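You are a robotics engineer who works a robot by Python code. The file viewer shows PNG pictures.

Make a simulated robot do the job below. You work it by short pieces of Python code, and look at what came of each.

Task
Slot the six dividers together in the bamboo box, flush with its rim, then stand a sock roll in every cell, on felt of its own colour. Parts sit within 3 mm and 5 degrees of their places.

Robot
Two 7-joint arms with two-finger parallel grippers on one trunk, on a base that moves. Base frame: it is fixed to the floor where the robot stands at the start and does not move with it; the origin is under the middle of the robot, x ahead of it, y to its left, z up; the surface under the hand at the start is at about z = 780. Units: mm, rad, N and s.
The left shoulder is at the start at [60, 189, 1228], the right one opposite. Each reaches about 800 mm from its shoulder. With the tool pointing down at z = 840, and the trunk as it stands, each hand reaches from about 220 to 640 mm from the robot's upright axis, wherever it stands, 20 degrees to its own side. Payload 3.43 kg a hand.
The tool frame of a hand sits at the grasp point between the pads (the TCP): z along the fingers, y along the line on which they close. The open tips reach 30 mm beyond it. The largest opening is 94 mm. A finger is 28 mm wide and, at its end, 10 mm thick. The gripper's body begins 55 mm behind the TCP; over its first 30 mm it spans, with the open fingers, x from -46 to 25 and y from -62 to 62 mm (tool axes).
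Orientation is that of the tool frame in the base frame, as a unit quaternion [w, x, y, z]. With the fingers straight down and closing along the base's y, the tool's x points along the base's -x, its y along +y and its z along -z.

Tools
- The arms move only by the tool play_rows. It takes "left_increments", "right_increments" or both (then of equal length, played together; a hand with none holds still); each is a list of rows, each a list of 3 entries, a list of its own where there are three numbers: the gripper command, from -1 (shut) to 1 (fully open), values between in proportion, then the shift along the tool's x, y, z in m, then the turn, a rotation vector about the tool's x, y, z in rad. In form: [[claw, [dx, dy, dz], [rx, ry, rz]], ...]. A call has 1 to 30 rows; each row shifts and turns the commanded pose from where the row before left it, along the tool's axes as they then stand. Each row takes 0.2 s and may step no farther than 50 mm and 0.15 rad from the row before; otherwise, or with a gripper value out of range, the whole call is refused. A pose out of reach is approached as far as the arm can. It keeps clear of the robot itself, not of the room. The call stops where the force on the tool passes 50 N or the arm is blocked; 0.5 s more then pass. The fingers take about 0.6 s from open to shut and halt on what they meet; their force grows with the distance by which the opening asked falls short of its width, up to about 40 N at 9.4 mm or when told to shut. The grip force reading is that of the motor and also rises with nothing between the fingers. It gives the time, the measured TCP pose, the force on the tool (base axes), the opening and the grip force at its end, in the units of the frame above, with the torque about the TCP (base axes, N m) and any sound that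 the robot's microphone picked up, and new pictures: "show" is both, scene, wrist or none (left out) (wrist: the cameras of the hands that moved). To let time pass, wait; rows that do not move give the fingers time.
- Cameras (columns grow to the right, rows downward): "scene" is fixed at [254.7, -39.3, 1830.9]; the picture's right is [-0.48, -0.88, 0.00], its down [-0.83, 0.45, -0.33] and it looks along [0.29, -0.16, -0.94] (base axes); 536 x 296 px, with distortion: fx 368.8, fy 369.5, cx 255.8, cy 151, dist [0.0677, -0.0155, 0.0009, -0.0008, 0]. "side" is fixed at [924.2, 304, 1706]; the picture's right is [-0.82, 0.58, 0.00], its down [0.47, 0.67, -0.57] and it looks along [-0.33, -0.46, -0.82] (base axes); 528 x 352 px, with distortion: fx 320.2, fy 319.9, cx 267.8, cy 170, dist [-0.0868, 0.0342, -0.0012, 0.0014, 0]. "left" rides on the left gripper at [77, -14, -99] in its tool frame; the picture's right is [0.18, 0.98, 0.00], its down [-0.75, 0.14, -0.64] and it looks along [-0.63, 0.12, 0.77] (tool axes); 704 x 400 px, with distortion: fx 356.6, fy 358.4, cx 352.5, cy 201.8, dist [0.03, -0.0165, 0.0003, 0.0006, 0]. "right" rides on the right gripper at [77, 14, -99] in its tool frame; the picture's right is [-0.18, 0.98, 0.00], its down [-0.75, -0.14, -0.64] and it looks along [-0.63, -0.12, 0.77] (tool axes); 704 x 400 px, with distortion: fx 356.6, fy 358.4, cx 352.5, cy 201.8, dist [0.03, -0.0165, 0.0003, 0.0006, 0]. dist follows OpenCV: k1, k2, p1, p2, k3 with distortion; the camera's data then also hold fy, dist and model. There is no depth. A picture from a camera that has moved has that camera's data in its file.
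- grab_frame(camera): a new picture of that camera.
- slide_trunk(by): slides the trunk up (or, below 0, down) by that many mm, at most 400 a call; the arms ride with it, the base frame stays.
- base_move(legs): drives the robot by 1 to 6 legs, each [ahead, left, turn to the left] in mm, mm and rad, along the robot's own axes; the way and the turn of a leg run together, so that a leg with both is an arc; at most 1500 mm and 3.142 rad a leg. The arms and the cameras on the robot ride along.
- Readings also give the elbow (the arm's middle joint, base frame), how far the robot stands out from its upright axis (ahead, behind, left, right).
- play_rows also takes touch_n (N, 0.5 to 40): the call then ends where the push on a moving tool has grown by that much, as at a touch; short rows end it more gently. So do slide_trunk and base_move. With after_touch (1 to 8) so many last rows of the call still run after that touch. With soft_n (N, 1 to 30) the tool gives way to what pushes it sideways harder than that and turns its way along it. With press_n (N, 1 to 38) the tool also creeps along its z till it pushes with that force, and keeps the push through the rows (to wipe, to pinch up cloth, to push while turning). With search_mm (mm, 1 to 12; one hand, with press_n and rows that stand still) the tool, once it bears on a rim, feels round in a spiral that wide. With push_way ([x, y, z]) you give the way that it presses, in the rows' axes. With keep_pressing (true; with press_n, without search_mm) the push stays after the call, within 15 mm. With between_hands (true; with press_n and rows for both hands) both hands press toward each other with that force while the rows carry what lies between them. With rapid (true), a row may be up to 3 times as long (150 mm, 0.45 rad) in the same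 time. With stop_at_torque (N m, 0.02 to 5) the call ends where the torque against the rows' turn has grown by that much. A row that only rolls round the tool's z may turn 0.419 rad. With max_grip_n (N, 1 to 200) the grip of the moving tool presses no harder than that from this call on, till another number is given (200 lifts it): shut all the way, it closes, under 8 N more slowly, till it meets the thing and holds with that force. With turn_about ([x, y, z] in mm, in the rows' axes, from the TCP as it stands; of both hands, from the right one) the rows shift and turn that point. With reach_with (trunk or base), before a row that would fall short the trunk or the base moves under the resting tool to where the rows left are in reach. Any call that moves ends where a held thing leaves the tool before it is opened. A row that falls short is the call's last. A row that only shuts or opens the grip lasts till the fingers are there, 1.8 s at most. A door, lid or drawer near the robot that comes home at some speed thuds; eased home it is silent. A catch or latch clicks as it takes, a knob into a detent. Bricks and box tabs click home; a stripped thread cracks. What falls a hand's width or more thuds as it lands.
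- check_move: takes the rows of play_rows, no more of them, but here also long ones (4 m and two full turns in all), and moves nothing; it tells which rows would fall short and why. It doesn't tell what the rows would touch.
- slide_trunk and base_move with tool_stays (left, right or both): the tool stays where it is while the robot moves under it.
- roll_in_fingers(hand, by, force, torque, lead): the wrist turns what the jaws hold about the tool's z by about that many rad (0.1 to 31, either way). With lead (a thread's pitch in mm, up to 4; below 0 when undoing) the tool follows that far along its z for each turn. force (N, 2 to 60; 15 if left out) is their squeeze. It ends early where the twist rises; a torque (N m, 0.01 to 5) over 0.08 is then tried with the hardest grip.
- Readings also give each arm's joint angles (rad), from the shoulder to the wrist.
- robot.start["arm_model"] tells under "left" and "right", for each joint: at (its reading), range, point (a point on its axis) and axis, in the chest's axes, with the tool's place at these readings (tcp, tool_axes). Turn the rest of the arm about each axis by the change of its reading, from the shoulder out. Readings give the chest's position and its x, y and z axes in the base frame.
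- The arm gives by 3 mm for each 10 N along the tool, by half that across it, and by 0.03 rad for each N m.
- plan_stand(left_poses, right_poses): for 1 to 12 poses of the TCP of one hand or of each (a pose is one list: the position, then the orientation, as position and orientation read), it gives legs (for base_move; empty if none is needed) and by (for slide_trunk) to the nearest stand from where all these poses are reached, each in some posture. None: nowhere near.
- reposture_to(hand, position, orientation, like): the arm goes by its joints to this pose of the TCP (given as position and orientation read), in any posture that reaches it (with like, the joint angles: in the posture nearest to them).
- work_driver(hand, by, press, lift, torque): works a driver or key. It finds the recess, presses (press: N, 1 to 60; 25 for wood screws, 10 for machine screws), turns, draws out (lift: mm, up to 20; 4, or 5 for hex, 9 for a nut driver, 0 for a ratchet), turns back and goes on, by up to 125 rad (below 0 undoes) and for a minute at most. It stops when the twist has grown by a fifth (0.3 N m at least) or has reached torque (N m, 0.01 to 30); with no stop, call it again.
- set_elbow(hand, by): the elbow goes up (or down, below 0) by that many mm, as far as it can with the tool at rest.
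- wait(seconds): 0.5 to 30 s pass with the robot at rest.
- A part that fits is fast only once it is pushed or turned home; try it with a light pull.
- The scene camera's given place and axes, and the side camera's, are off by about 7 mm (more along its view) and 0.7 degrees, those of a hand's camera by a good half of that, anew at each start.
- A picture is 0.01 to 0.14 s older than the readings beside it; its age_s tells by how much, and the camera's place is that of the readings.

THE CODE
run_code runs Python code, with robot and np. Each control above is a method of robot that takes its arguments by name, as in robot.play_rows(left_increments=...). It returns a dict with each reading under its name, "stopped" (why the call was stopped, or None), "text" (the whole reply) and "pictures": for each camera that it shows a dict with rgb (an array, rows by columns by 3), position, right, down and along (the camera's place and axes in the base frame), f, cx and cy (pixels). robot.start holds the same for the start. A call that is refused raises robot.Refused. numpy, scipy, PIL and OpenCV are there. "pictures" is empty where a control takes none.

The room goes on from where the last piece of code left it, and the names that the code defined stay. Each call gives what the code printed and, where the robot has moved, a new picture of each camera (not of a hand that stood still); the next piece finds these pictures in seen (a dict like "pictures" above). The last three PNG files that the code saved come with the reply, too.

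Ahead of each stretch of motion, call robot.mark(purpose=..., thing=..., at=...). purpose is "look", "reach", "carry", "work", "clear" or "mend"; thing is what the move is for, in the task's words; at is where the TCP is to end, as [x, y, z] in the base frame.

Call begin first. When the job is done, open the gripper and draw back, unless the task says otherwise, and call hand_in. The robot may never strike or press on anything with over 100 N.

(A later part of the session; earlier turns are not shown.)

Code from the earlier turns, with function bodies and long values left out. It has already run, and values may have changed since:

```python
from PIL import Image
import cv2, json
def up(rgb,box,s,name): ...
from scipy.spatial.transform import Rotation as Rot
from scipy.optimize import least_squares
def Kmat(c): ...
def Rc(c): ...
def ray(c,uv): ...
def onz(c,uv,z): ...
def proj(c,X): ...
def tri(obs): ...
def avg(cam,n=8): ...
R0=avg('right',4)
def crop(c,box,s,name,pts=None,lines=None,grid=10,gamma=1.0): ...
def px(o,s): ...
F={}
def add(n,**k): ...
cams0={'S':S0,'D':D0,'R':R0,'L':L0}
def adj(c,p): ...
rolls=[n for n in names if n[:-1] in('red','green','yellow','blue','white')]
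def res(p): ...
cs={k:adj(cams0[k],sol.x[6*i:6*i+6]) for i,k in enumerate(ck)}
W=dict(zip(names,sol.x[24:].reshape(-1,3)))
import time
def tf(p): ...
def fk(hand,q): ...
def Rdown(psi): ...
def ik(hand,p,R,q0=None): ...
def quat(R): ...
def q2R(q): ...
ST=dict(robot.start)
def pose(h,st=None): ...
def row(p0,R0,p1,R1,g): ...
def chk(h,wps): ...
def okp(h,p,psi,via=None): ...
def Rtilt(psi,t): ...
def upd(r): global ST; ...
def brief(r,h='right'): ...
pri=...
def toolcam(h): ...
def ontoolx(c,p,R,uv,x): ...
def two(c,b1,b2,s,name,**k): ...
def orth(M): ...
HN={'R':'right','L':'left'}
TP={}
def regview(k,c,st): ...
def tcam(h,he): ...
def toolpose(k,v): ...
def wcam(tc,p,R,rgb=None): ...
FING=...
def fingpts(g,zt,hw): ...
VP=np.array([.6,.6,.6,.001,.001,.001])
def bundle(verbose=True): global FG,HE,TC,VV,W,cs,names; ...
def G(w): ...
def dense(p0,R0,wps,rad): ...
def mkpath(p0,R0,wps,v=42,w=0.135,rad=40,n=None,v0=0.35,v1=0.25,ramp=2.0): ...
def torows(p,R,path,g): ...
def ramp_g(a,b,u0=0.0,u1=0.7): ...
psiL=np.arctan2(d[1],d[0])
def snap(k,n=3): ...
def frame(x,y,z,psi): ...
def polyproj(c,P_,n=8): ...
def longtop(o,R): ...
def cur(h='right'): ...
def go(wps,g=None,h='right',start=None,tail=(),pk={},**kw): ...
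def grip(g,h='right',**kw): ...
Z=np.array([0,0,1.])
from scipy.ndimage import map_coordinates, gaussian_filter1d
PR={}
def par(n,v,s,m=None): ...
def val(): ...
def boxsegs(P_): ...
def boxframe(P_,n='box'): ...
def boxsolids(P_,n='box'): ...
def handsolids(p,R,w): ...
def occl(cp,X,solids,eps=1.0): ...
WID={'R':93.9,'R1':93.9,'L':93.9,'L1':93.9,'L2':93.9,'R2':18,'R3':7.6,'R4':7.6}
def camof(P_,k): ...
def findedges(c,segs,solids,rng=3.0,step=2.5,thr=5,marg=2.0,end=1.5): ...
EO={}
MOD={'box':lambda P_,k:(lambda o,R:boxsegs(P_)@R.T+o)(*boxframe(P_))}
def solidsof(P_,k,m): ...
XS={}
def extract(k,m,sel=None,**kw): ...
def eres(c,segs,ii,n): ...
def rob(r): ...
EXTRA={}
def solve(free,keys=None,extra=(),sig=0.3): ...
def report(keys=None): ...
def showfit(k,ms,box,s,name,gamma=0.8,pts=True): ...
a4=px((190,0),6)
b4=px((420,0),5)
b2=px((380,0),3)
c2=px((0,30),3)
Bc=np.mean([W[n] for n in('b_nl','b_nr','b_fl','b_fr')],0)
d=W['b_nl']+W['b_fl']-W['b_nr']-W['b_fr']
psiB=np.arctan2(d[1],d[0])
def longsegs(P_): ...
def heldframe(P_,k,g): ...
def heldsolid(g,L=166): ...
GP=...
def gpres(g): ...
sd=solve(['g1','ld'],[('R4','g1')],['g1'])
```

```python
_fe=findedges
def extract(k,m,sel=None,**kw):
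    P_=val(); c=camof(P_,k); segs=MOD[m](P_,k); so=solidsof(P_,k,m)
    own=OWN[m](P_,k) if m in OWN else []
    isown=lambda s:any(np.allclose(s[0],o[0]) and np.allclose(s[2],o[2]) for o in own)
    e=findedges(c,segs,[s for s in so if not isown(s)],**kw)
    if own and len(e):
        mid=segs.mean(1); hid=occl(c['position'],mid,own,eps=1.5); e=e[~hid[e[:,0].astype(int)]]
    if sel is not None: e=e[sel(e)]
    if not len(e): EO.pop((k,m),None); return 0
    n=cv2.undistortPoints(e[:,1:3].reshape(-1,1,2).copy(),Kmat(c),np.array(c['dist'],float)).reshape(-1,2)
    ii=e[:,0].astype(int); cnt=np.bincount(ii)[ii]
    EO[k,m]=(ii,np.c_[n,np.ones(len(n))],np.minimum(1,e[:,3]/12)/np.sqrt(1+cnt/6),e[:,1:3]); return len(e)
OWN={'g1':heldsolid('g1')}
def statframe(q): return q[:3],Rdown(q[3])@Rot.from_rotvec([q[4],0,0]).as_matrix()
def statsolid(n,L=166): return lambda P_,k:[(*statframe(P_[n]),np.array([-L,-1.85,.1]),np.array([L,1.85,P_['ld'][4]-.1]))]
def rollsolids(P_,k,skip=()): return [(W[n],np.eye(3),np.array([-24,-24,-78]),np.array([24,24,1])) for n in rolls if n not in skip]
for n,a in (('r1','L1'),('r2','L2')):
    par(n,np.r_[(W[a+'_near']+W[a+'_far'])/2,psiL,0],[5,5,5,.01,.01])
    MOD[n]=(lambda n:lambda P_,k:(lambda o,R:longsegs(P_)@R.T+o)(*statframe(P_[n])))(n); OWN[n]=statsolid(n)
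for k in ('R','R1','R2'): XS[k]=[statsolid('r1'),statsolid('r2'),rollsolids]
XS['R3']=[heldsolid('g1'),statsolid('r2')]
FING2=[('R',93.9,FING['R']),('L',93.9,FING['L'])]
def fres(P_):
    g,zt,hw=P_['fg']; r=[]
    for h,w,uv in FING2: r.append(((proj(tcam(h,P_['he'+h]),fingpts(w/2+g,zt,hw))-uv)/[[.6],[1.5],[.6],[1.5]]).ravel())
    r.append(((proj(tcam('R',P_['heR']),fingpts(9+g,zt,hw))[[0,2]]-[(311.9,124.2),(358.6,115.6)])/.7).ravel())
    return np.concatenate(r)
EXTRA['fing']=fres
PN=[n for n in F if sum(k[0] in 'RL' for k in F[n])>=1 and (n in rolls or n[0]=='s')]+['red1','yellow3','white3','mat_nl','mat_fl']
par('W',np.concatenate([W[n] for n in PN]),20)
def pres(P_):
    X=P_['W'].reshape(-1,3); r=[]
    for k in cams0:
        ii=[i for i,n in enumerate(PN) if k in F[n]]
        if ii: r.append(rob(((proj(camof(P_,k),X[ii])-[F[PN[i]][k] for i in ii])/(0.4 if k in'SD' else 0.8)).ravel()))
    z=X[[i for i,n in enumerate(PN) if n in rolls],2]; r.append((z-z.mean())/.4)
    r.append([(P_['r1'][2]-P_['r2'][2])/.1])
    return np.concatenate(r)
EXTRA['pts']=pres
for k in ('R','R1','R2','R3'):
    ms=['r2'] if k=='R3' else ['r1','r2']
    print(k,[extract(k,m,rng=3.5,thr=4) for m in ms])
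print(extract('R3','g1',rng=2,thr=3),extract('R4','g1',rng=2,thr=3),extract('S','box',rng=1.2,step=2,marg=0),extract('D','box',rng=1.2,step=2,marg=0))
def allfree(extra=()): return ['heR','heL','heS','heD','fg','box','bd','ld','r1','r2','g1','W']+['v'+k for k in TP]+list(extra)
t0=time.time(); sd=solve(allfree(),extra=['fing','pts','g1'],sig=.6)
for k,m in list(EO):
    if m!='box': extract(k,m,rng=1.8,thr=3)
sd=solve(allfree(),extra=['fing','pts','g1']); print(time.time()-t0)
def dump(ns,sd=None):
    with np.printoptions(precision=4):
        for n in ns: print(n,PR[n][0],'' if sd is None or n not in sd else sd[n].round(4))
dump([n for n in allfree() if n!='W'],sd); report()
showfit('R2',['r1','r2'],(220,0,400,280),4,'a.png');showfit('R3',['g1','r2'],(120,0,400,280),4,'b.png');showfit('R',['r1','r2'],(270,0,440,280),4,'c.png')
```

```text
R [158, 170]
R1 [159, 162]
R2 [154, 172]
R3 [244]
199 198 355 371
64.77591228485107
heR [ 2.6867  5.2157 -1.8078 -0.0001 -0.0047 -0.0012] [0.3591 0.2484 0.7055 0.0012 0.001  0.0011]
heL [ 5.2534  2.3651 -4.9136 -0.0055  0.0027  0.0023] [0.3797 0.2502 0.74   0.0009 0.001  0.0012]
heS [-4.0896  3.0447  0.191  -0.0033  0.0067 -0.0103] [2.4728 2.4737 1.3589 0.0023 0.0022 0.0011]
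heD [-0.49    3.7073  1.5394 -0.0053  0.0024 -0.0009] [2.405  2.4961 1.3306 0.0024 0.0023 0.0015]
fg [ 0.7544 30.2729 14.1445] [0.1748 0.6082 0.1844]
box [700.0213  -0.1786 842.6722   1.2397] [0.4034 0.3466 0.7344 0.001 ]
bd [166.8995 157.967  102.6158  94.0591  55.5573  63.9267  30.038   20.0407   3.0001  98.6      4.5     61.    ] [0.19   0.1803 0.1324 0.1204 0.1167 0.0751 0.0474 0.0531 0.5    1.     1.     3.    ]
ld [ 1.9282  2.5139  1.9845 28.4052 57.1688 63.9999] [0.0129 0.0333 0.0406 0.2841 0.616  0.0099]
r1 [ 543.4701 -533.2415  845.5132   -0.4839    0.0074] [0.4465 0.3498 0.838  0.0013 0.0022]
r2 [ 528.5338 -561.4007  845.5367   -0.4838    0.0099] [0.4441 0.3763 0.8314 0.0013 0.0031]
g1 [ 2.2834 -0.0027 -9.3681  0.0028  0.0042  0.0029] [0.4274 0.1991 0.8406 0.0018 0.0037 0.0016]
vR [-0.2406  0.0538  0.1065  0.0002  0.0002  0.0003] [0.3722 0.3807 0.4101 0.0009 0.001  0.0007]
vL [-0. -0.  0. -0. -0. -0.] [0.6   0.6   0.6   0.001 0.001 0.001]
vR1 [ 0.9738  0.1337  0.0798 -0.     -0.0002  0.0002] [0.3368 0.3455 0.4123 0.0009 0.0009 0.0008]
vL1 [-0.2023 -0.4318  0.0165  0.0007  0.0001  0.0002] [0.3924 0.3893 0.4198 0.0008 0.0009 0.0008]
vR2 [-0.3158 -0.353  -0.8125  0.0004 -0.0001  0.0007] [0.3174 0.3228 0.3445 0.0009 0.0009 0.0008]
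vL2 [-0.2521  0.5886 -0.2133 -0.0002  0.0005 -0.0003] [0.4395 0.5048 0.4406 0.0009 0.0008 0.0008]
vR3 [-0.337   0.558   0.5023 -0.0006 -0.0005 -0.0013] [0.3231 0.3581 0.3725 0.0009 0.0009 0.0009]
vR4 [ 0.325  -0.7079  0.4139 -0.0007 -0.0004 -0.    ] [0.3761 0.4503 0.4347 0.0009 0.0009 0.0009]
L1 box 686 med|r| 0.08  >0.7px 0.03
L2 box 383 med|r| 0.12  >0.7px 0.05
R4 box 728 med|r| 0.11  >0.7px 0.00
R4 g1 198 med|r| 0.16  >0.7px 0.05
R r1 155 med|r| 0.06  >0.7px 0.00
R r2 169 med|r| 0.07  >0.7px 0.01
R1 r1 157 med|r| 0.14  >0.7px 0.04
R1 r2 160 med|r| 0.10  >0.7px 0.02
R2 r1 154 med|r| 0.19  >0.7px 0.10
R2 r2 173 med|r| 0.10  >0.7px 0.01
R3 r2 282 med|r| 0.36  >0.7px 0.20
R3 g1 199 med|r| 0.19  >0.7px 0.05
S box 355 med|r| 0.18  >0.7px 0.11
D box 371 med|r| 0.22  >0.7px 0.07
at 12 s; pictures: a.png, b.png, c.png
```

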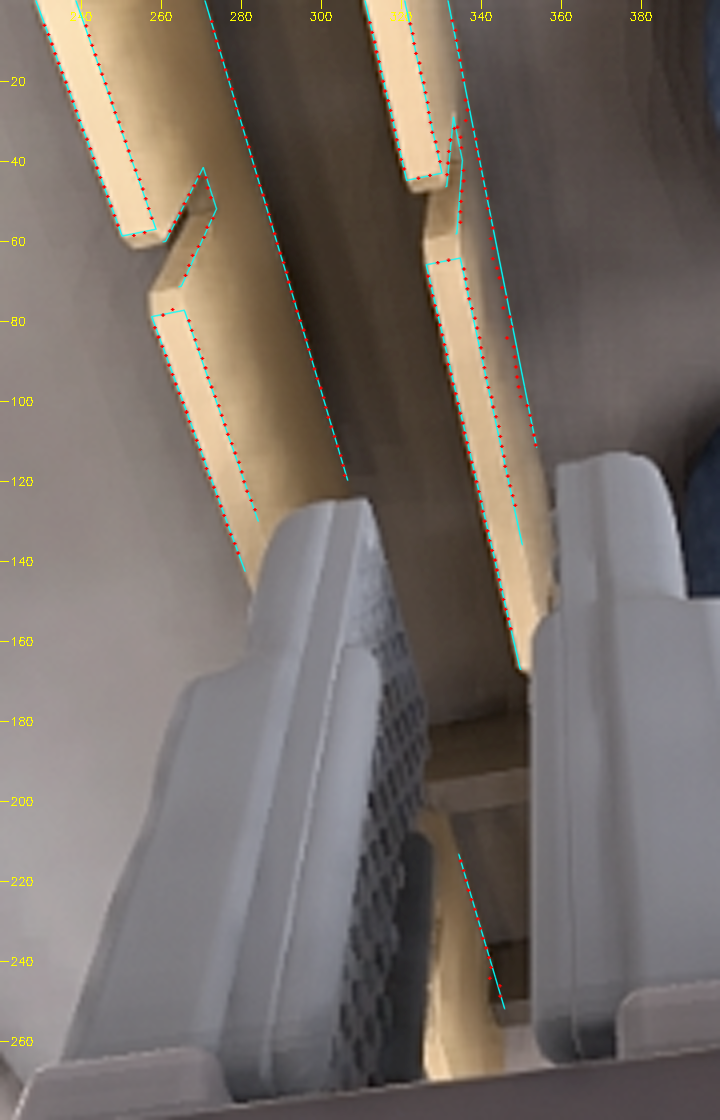

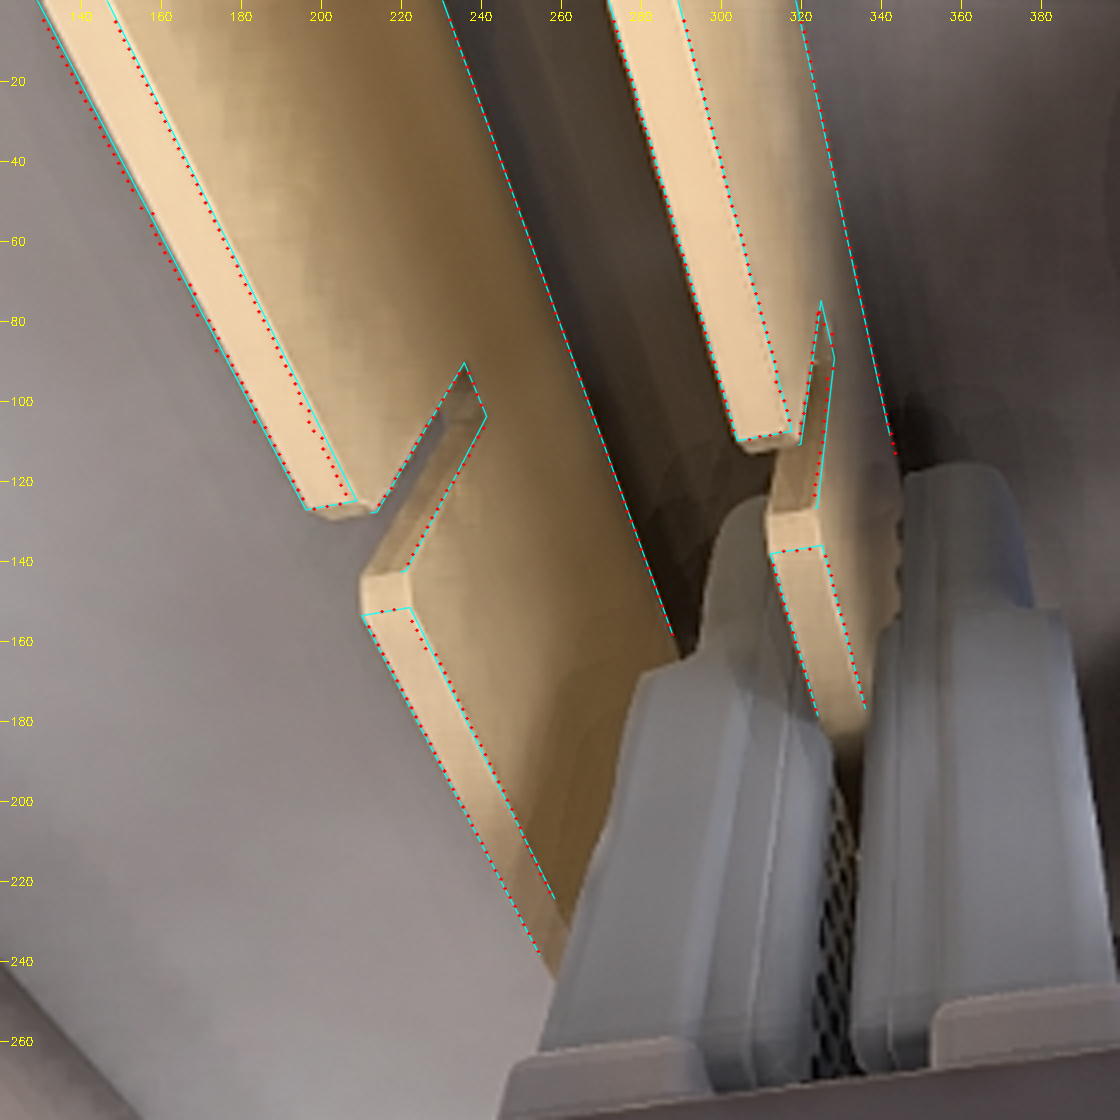

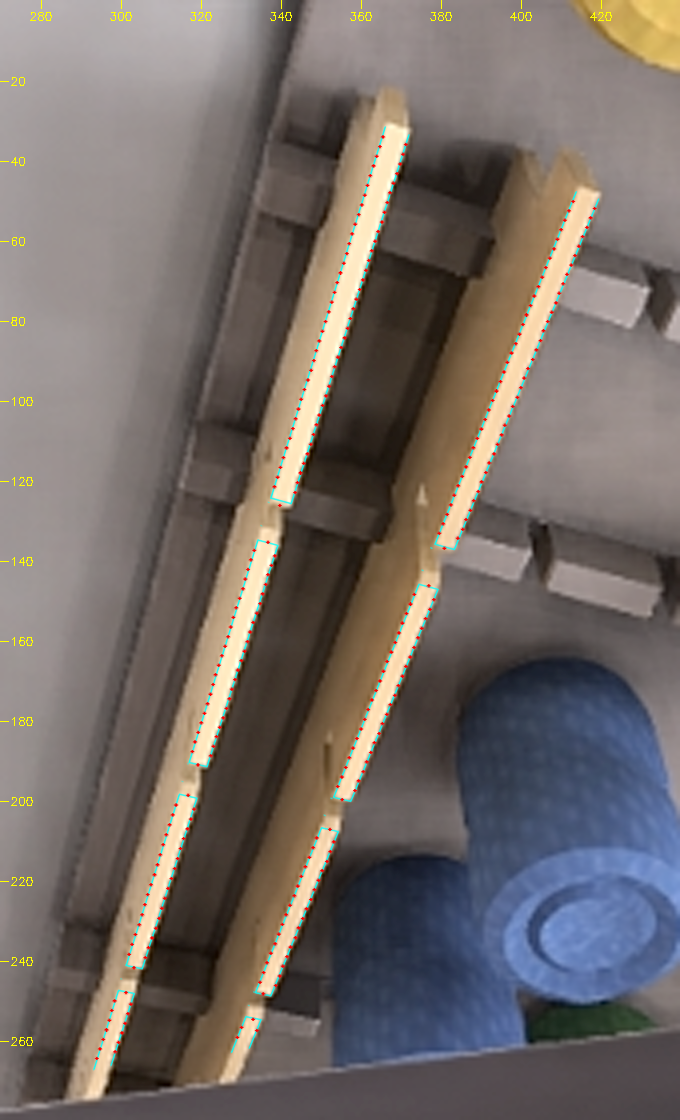

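```python
def syncW():
    for n,x in zip(PN,PR['W'][0].reshape(-1,3)): W[n]=x.copy()
dW=np.mean([x-W[n] for n,x in zip(PN,PR['W'][0].reshape(-1,3))],0); print(dW); syncW()
PR['g1'][1][4]=0.0017; PR['g1'][2][4]=0.001; PR['g1'][1][:3]=[2.5,0,-9.2]; PR['g1'][2][:3]=[.5,.5,.5]
solve(['g1'],[('R4','g1'),('R3','g1')],['g1']); dump(['g1'])
def divtarget(g,x,y,dz,dpsi=0,bn='box'):
    o,Rb=boxframe(val(),bn); oD=o+Rb@np.array([x,y,dz]); RD=Rdown(PR[bn][0][3]+dpsi)
    q=PR[g][0]; R=RD@Rot.from_rotvec(q[3:]).as_matrix().T
    return oD-R@q[:3],R
def tp(k): return toolpose(k,PR['v'+k][0])
def snap(k,n=3):
    c=avg(HN[k[0]],n); e=regview(k,c,ST); par('v'+k,np.zeros(6),VP); WID[k]=ST[HN[k[0]]+'_gripper_width']; cs[k]=camof(val(),k); return e
ph,Rh=divtarget('g1',0,-32,64); print(ph)
p0,R0_=tp('R4')
mid=p0+(ph-p0)*[.6,.6,.15]
r=go([(mid,Rh),(ph,Rh)],start=(p0,R0_),pk=dict(rad=50,v=36))
print(snap('R5')); XS['R5']=[heldsolid('g1')]
def fitview(k,ms=('box',),rngs=(4,2,1.5),free=()):
    for i,rng in enumerate(rngs):
        for m in ms: extract(k,m,rng=rng)
        sd=solve(['v'+k]+list(free),[(k,m) for m in ms],sig=.3 if i==len(rngs)-1 else .7)
    report([(k,m) for m in ms]); return sd
def relbox(k,g,bn='box'):
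    P_=val(); o,R=heldframe(P_,k,g); ob,Rb=boxframe(P_,bn)
    return (o-ob)@Rb,Rot.from_matrix(Rb.T@R@np.diag([-1.,1,-1])).as_rotvec()
print(fitview('R5')); extract('R5','g1',rng=2,thr=3); report([('R5','g1')]); dump(['vR5'])
with np.printoptions(precision=4): print(relbox('R5','g1'))
L3=avg('left',4); cams0['L3']=L3; print(regview('L3',L3,ST)); par('vL3',np.zeros(6),VP); WID['L3']=93.9
showfit('R5',['box','g1'],(120,0,660,280),2,'a.png')
```

```text
[ 0.465  0.292 -0.265]
g1 [ 2.3118  0.0195 -9.4819  0.0029  0.002   0.0025] 
[731.028  -8.373 897.195]
t 14.4 stop: None | pos [732.7, -6.9, 899.6] [0.001, -0.583, 0.813, 0.001] F [-0.5, 0.2, -0.3] T [0.0, 0.04, -0.01] w 7.6 g 39.9
  > right joints allow a turn about the tool's z of: [3.84, -2.094]
(array([-0.2, -0.2,  0.6]), array([ 0.001,  0.001, -0.   ]))
R5 box 684 med|r| 0.16  >0.7px 0.09
{'vR5': array([0.098, 0.059, 0.067, 0.001, 0.001, 0.   ])}
R5 g1 201 med|r| 0.12  >0.7px 0.02
vR5 [ 0.672  -0.2789  0.0381 -0.0013 -0.0004  0.0004] 
(array([  1.7482, -33.7331,  66.7567]), array([-0.0026,  0.0001,  0.0023]))
(array([ 0.6, -0.6, -0.1]), array([ 0.   ,  0.001, -0.001]))
at 14 s; pictures: scene, right, side, a.png
```

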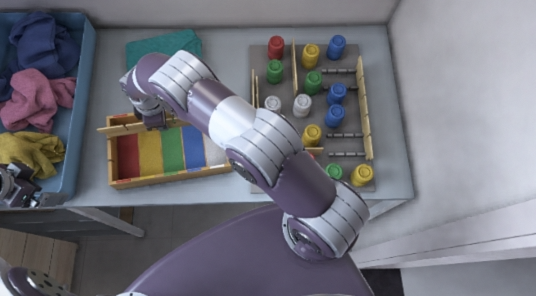

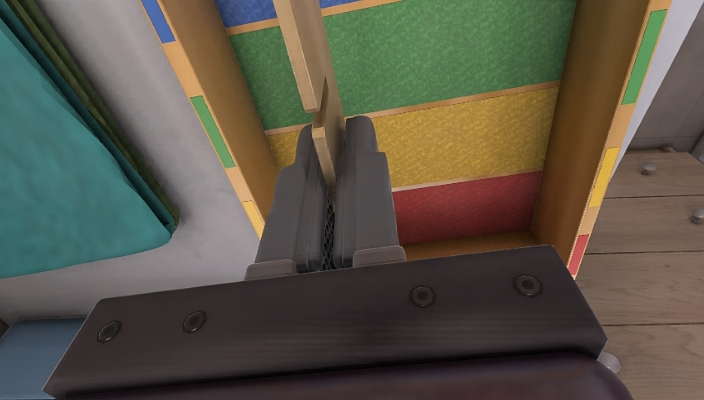

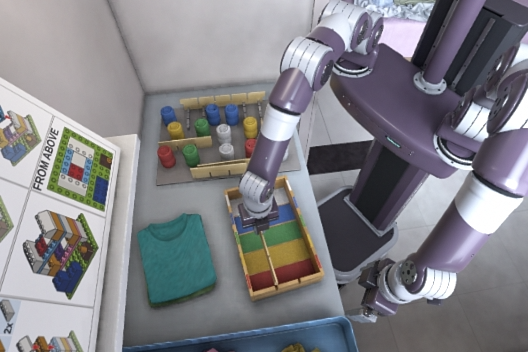

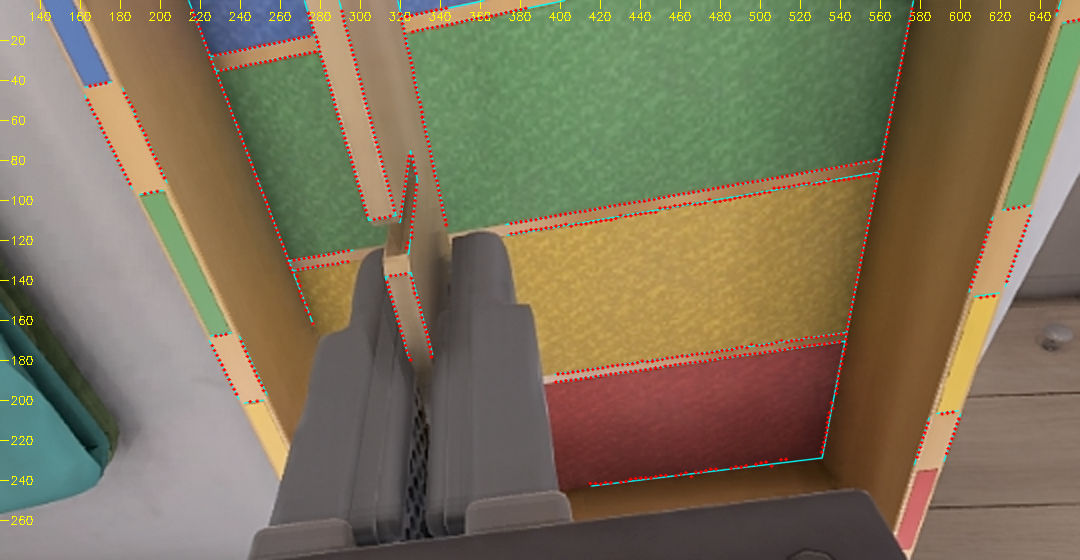

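```python
def outline(P_,k,g):
    o,R=heldframe(P_,k,g); H=P_['ld'][4]
    return [np.array([[s*100,y,0],[s*166,y,0],[s*166,y,20],[s*157,y,20],[s*157,y,H],[s*100,y,H]])@R.T+o for s in(-1,1) for y in(-2,2)]
XS['L3']=[lambda P_,k:heldsolid('g1')(P_,'R5')]
fitview('L3')
c=camof(val(),'L3'); crop(c,(250,100,410,290),6,'a.png',gamma=.8); crop(c,(250,100,410,290),6,'b.png',lines=[polyproj(c,l) for l in outline(val(),'R5','g1')],gamma=.8)
crop(R0,(345,10,435,90),10,'c.png',gamma=.7)
```

```text
L3 box 363 med|r| 0.11  >0.7px 0.05
at 14 s; pictures: a.png, b.png, c.png
```

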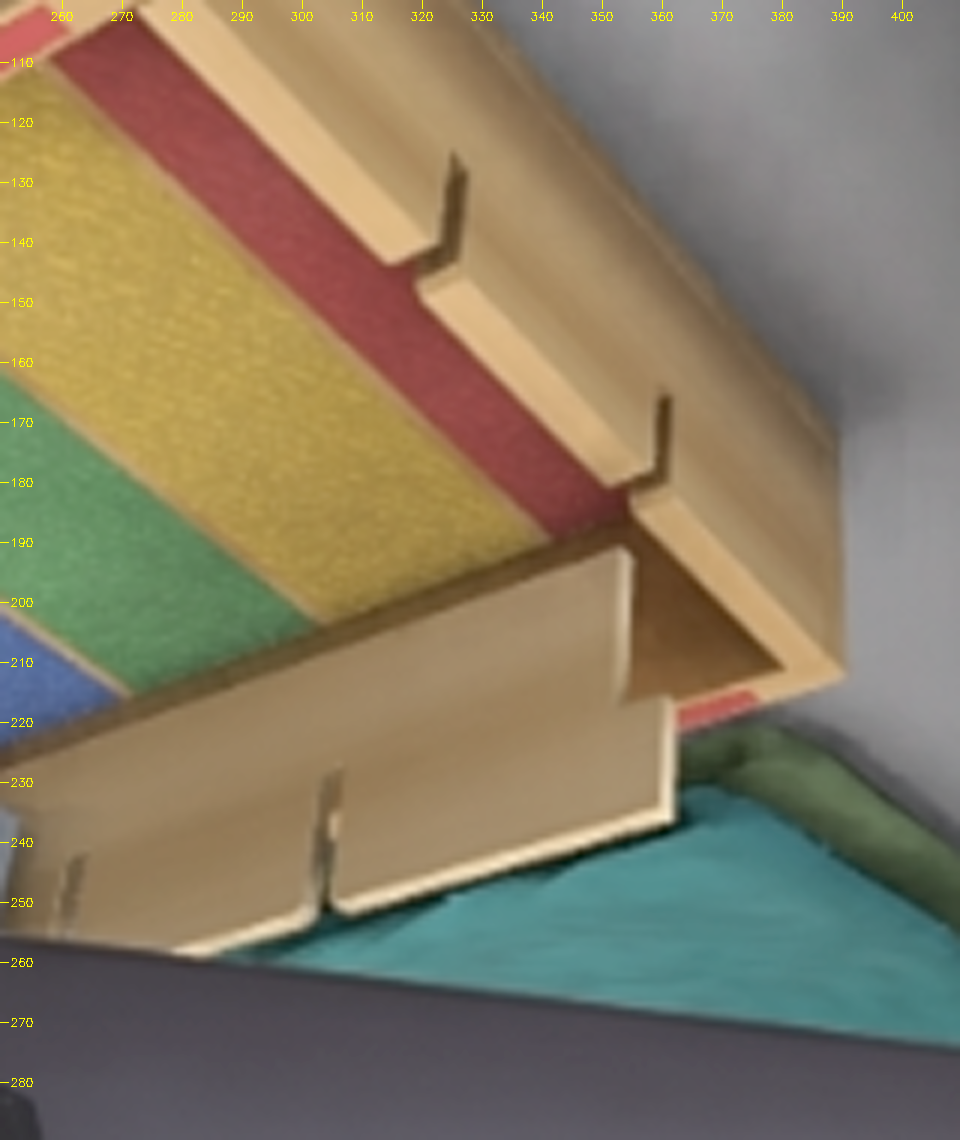

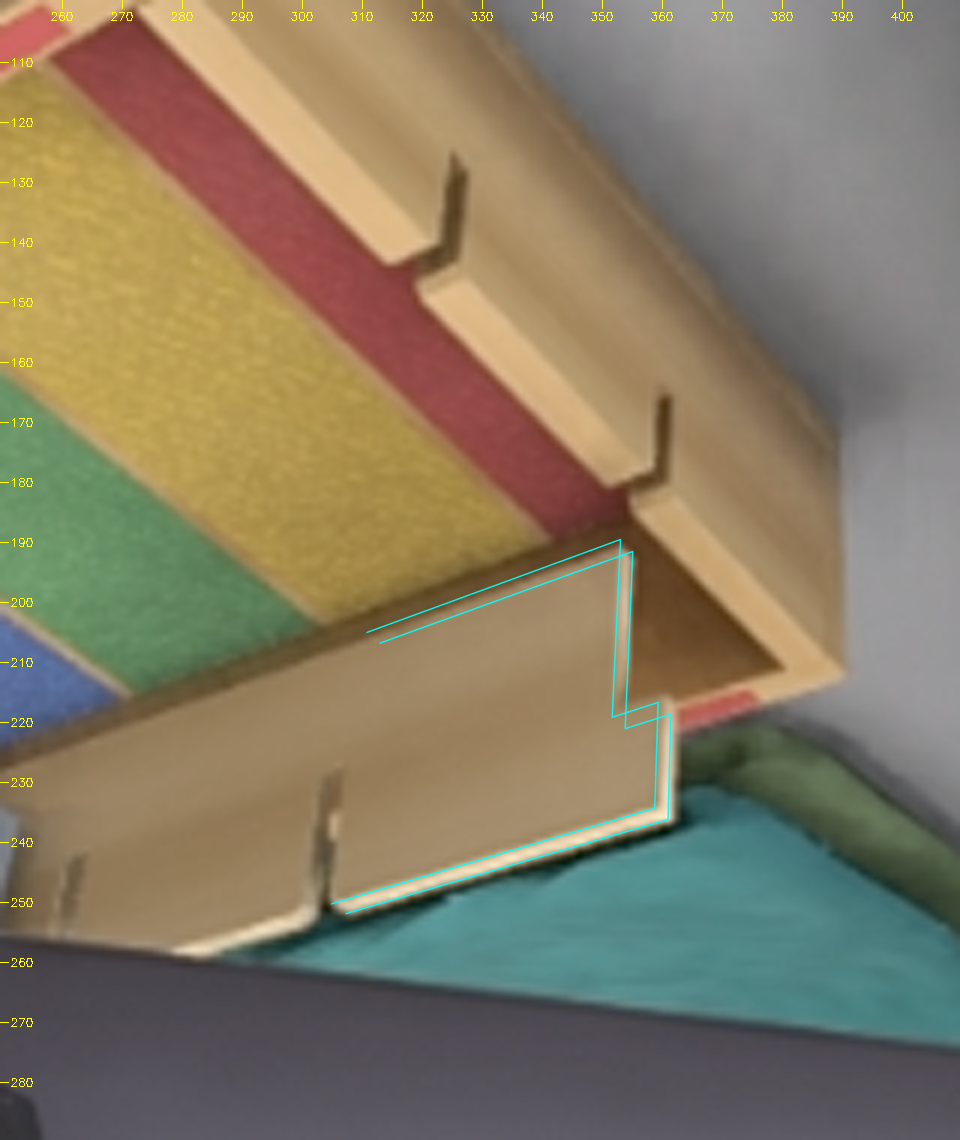

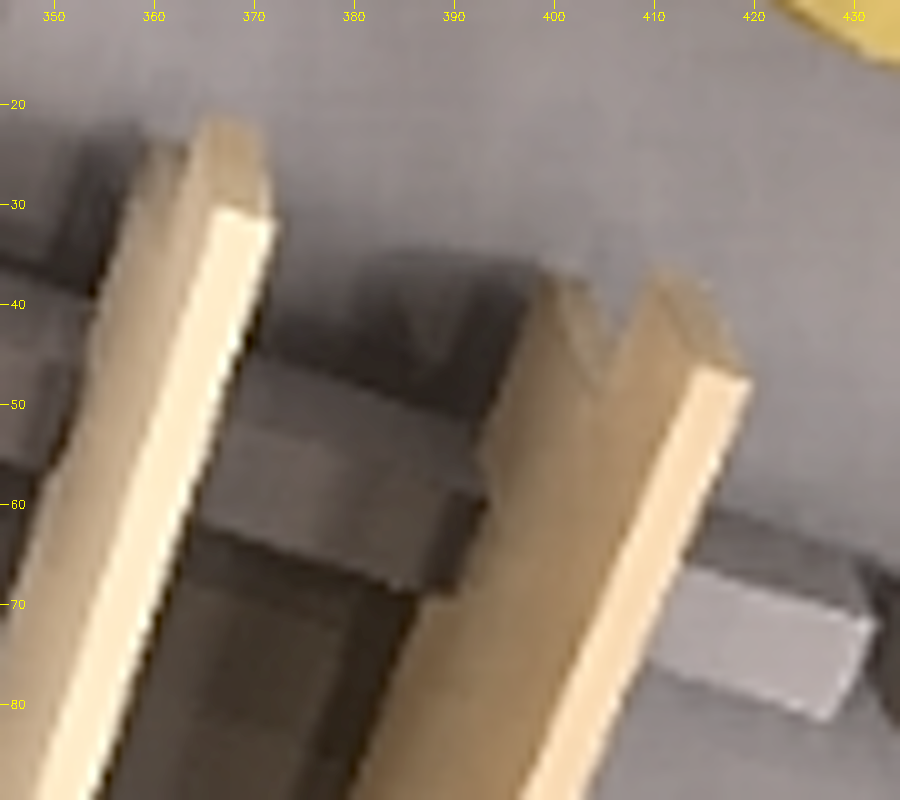

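```python
PR['ld'][0][4]=PR['ld'][1][4]=56; PR['ld'][2][4]=.2
NV=[5]
def look(g=None,ms=('box',),xs=(),bn='box'):
    NV[0]+=1; k='R%d'%NV[0]; snap(k); XS[k]=([HS[g]] if g else [])+list(xs)
    fitview(k,ms)
    if g:
        extract(k,g,rng=2,thr=3); report([(k,g)])
        with np.printoptions(precision=4): print(k,'held rel. box',*relbox(k,g,bn))
    return k
HS={'g1':heldsolid('g1')}
ph,Rh=divtarget('g1',0,-32,59.5)
r=go([(ph,Rh)],start=tp('R5'),pk=dict(n=2))
k=look('g1'); print(r['right_joint angles'],r['chest position'])
```

```text
t 15.2 stop: None | pos [729.4, -10.7, 892.1] [0.002, -0.583, 0.813, 0.001] F [0.7, 0.8, -0.2] T [0.0, -0.01, -0.01] w 7.6 g 39.6
  > right joints allow a turn about the tool's z of: [3.84, -2.094]
R6 box 709 med|r| 0.15  >0.7px 0.06
R6 g1 202 med|r| 0.12  >0.7px 0.02
R6 held rel. box [ -1.5158 -30.197   59.0603] [-0.0031 -0.0005  0.0021]
[-0.379, 1.044, 0.349, 1.157, 0.007, 0.586, -0.869] [223.7, -0.4, 1229.1]
at 15 s; pictures: scene, right, side
```

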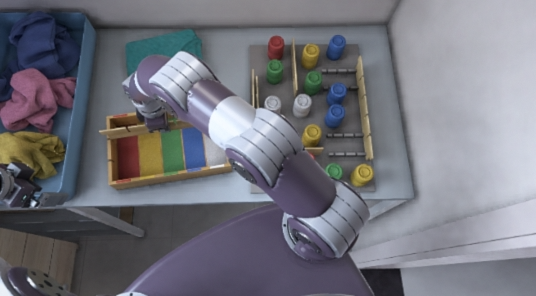

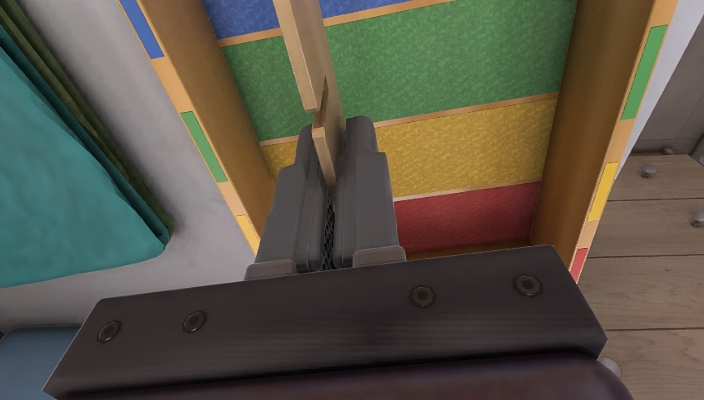

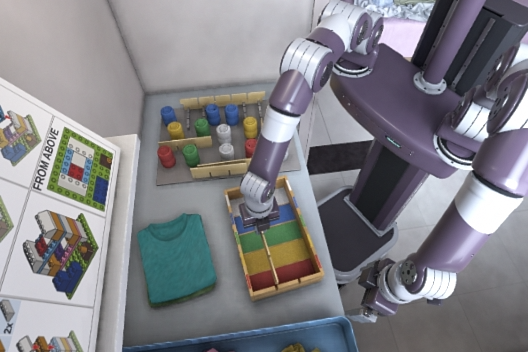

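```python
p0,R0_=tp(k)
ph,Rh=divtarget('g1',-0.3,-31.6,58.0); pl_,Rl_=divtarget('g1',-0.3,-31.6,26)
r=go([(ph,Rh),(pl_,Rl_)],start=(p0,R0_),pk=dict(v=6,rad=0.5,v0=.25,v1=.6,ramp=.8),touch_n=3)
k=look('g1'); print(r['right_joint angles'],r['chest position'])
```

```text
t 17.1 stop: None | pos [731.2, -8.3, 858.7] [-0.001, -0.583, 0.813, 0.006] F [-0.6, -1.6, 0.6] T [-0.01, 0.03, 0.01] w 7.6 g 40.1
  > right joints allow a turn about the tool's z of: [3.84, -2.094]
R7 box 812 med|r| 0.15  >0.7px 0.05
R7 g1 202 med|r| 0.11  >0.7px 0.01
R7 held rel. box [  0.7588 -33.3252  24.7092] [ 0.0079 -0.0014  0.0021]
[-0.375, 1.161, 0.332, 1.066, 0.019, 0.586, -0.883] [223.8, -0.4, 1229.1]
at 17 s; pictures: scene, right, side
```

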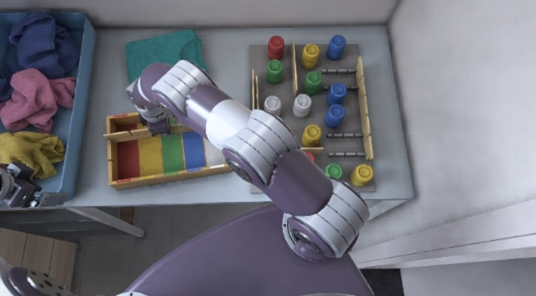

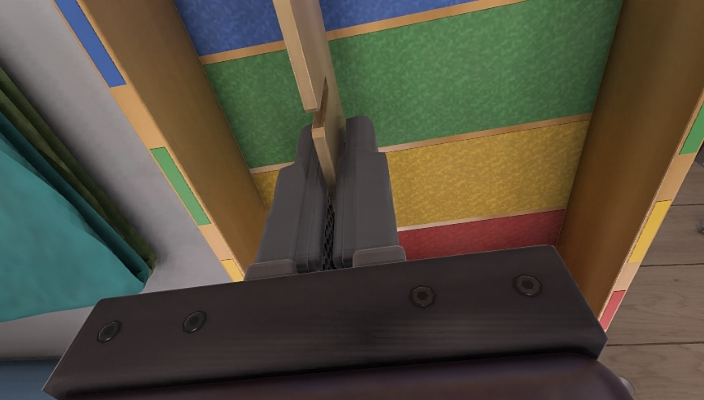

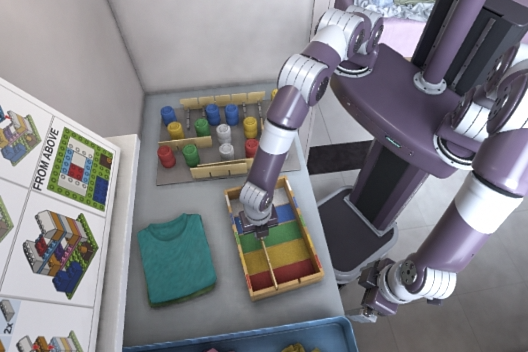

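```python
def boxmove(k,pts,rv=(0,0,0),bn='box'):
    # waypoints as shifts in the box's axes from the present pose; rv: small turn in the box's axes
    p,R=tp(k); Rb=boxframe(val(),bn)[1]; R1_=Rot.from_rotvec(Rb@np.array(rv,float)).as_matrix()@R
    return [(p+Rb@np.array(d,float),R1_) for d in pts]
r=go(boxmove(k,[(-0.4,0.7,-1.2),(-0.4,0.7,-26.5)],(-0.004,0.0007,-0.0015)),start=tp(k),pk=dict(v=4.5,rad=0.5,v0=.25,v1=.5,ramp=.8),touch_n=5)
k=look('g1'); print(r['right_joint angles'],r['chest position'])
c=avg('left',3); crop(c,(250,100,410,260),6,'a.png',gamma=.8)
```

```text
t 19.3 stop: stopped in row 7 (right hand): the force on the tool changed by as much as was asked; the commanded pose now lies on the row's line, as far along as the tool got | pos [730.2, -9.4, 833.0] [0.0, -0.58, 0.815, 0.002] F [0.9, 0.4, -0.2] T [0.07, 0.02, 0.03] w 7.6 g 40.6
  > right joints allow a turn about the tool's z of: [3.84, -2.094]
  > stopped in row 7 (right hand): the force on the tool changed by as much as was asked; the commanded pose now lies on the row's line, as far along as the tool got
R8 box 773 med|r| 0.13  >0.7px 0.05
R8 g1 202 med|r| 0.19  >0.7px 0.02
R8 held rel. box [ -0.9725 -31.9692   0.2178] [ 0.0013  0.001  -0.004 ]
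[-0.377, 1.225, 0.333, 1.026, 0.009, 0.557, -0.867] [223.8, -0.3, 1229.1]
at 19 s; pictures: scene, right, side, a.png
```

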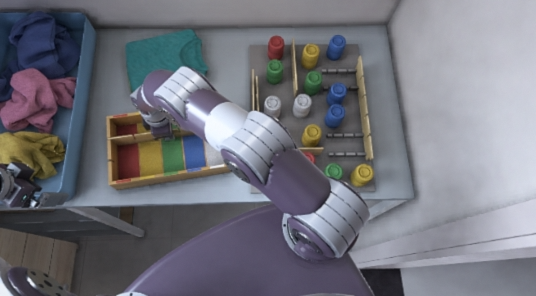

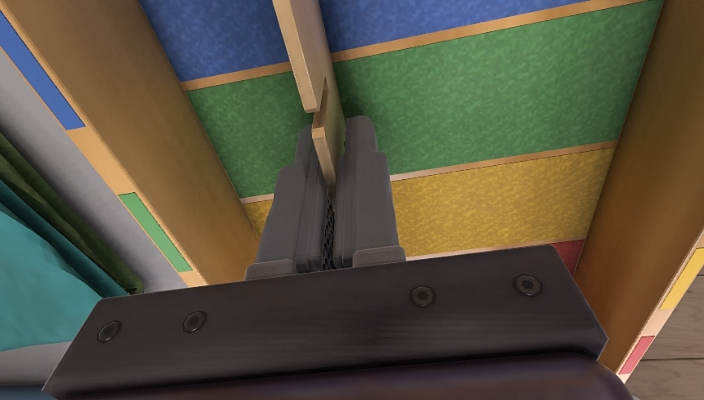

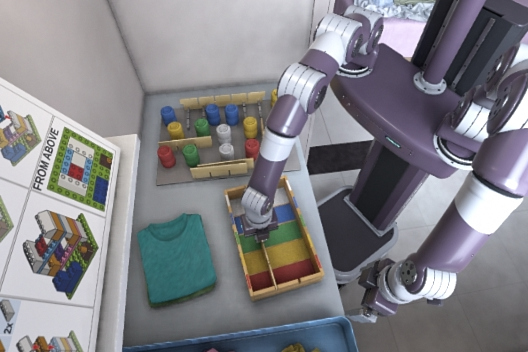

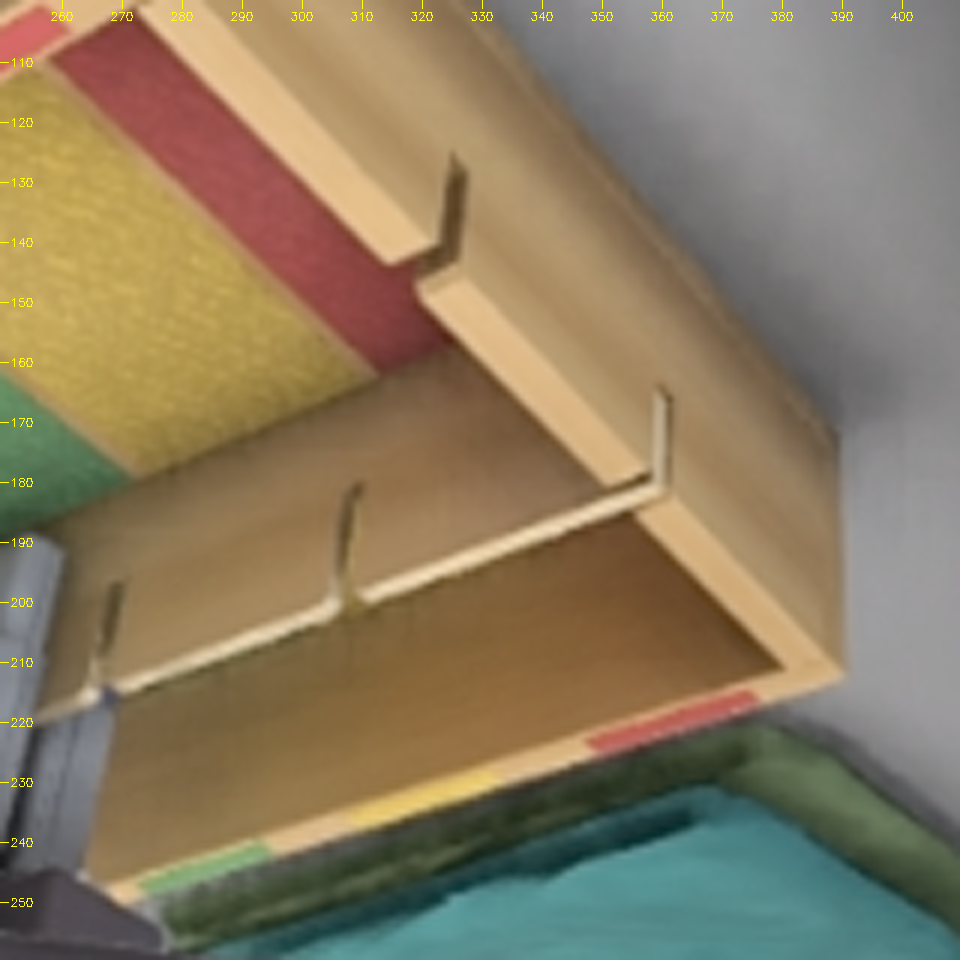

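```python
p0,R0_=tp(k)
robot.mark(purpose='clear',thing='long divider',at=(p0+[0,0,75]).round().tolist())
r=grip(G(20))
q=PR['r2'][0]; tg=q[:3]+[0,0,-8]; Rg=Rdown(q[3])
robot.mark(purpose='reach',thing='second long divider',at=tg.round().tolist())
r=go([(p0+[0,0,82],R0_),(tg+[0,0,80],Rg),(tg,Rg)],start=(p0,R0_),pk=dict(rad=28,v1=.15))
NV[0]+=1;k='R%d'%NV[0]; snap(k); XS[k]=[statsolid('r2')]; fitview(k,['r2'],rngs=(7,3,2))
p,R=tp(k); print(R.T@(q[:3]-p),Rot.from_matrix(R.T@Rg).as_rotvec())
showfit(k,['r2'],(220,0,460,280),3,'a.png')
```

```text
t 20.7 stop: None | pos [729.8, -10.0, 833.3] [-0.001, -0.58, 0.815, 0.002] F [0.3, 0.0, 0.4] T [0.03, 0.0, -0.01] w 20.3 g 0.1
t 26.0 stop: None | pos [528.8, -560.8, 835.4] [-0.001, 0.239, 0.971, 0.002] F [-0.3, -0.2, -0.1] T [0.03, 0.0, 0.02] w 20.3 g 0.0
  > right joints allow a turn about the tool's z of: [3.491, -2.443]
R9 r2 283 med|r| 0.23  >0.7px 0.27
[ -1.385  -0.659 -10.198] [ 0.003 -0.002  0.002]
at 26 s; pictures: scene, right, side, a.png
```

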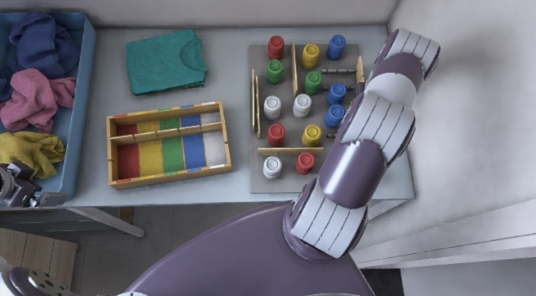

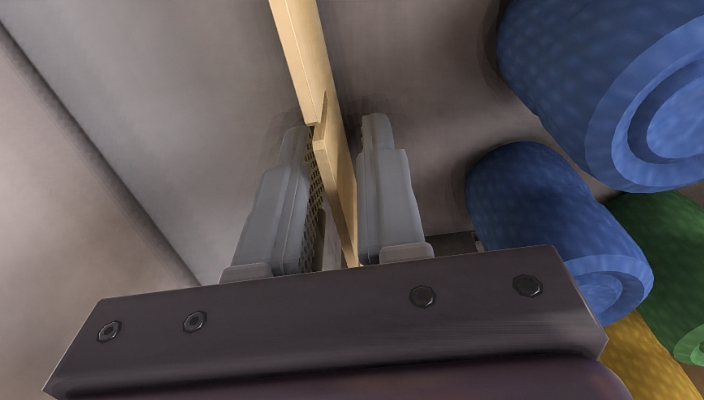

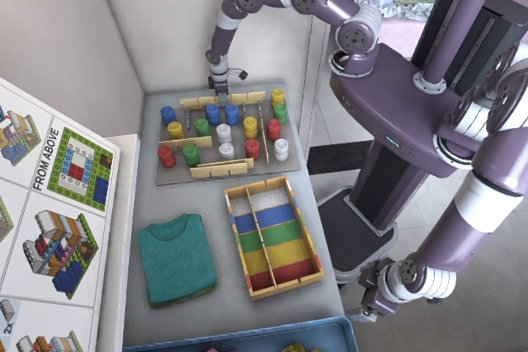

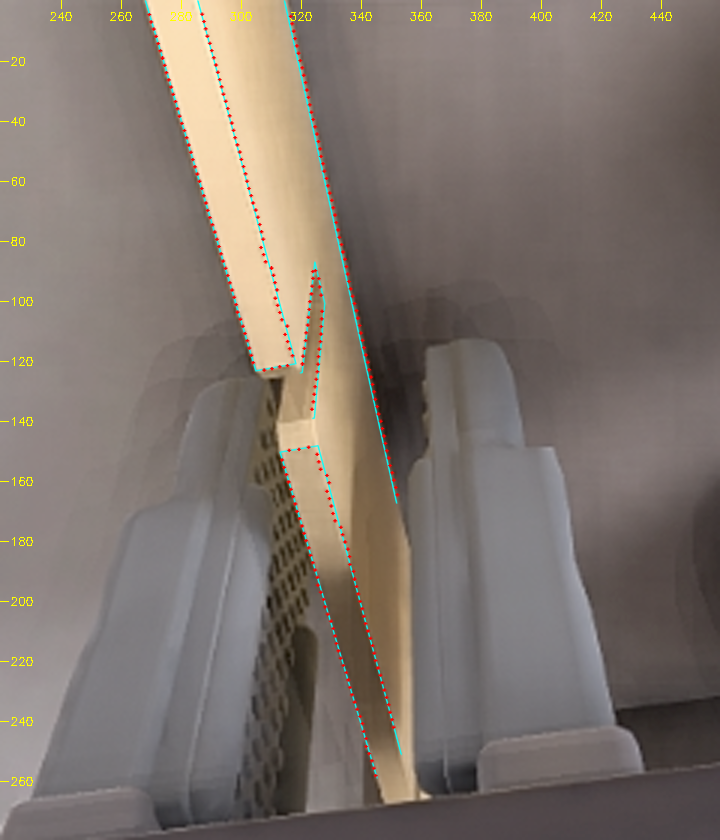

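```python
r=grip(-1)
NV[0]+=1;k='R%d'%NV[0]; snap(k)
def newheld(g,q0,segf=None,L=166,sg=(.6,.6,.6,.004,.0012,.004)):
    par(g,q0,sg); segf=segf or longsegs
    MOD[g]=lambda P_,k:(lambda o,R:segf(P_)@R.T+o)(*heldframe(P_,k,g)); HS[g]=heldsolid(g,L); OWN[g]=HS[g]
def fitheld(k,g,rngs=(4,2,1.8)):
    for i,rng in enumerate(rngs):
        extract(k,g,rng=rng,thr=3); solve([g],[(k,g)],sig=.7 if i==0 else .3)
    report([(k,g)]); dump([g])
p,R=tp('R9'); o=R.T@(q[:3]-p); pit=Rot.from_matrix(R.T@Rg).as_rotvec()[1]
newheld('g2',[o[0],0,o[2],.0029,pit,.0025]); XS[k]=[HS['g2']]; fitheld(k,'g2')
ph,Rh=divtarget('g2',-0.3,32,61.5); p0,R0_=tp(k)
U=boxframe(val())[1][:,0]
t1=ph-95*U; t1[2]=940
robot.mark(purpose='carry',thing='second long divider',at=(ph-61*Z).round().tolist())
r=go([(p0+[0,0,108],R0_),(t1,Rh),(ph,Rh)],start=(p0,R0_),pk=dict(rad=[25,60],v0=0.25,v1=.15))
def placed(n,L=166): return lambda P_,k:[(*placedframe(P_,n),np.array([-L,-1.9,.1]),np.array([L,1.9,P_['ld'][4]-.1]))]
def placedframe(P_,n):
    o,Rb=boxframe(P_); q=P_[n]; return o+Rb@q[:3],Rb@Rdown(q[3])@Rot.from_rotvec([q[4],0,0]).as_matrix()
def newplaced(n,q0,segf=None,L=166):
    par(n,q0,[1,.6,.5,.004 if L>100 else .02,.015]); segf=segf or longsegs
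    MOD[n]=lambda P_,k:(lambda o,R:segf(P_)@R.T+o)(*placedframe(P_,n)); OWN[n]=placed(n,L)
newplaced('p1',[-.9,-32,0,0,0])
k=look('g2',xs=[OWN['p1']]); fitheld(k,'g2',(2,1.8)); print(relbox(k,'g2'))
extract(k,'p1',rng=2); solve(['p1'],[(k,'p1')]); dump(['p1'])
showfit(k,['box','g2','p1'],(60,0,660,280),2,'a.png')
```

```text
t 26.6 stop: None | pos [528.3, -560.8, 835.4] [-0.001, 0.239, 0.971, 0.002] F [-0.8, -0.2, 0.1] T [0.01, 0.04, 0.04] w 7.2 g 39.7
R10 g2 204 med|r| 0.13  >0.7px 0.13
g2 [ -1.8373   0.1392 -10.2944   0.0094  -0.0021   0.0037] 
t 32.1 stop: None | pos [671.3, 7.3, 892.7] [-0.003, -0.581, 0.814, 0.0] F [1.2, 0.5, -1.7] T [0.01, -0.04, 0.0] w 7.2 g 40.1
  > right joints allow a turn about the tool's z of: [3.665, -2.094]
R11 box 729 med|r| 0.13  >0.7px 0.07
R11 g2 204 med|r| 0.34  >0.7px 0.18
R11 held rel. box [ 0.1446 30.3684 59.2219] [-0.004   0.0053 -0.0025]
R11 g2 204 med|r| 0.12  >0.7px 0.01
g2 [-2.0354  0.0352 -9.9468  0.0021 -0.0024  0.0029] 
(array([ 0.34 , 30.267, 58.872]), array([ 0.003,  0.005, -0.002]))
p1 [ -0.7931 -31.9289   0.0472  -0.0039   0.0016]
at 32 s; pictures: scene, right, side, a.png
```

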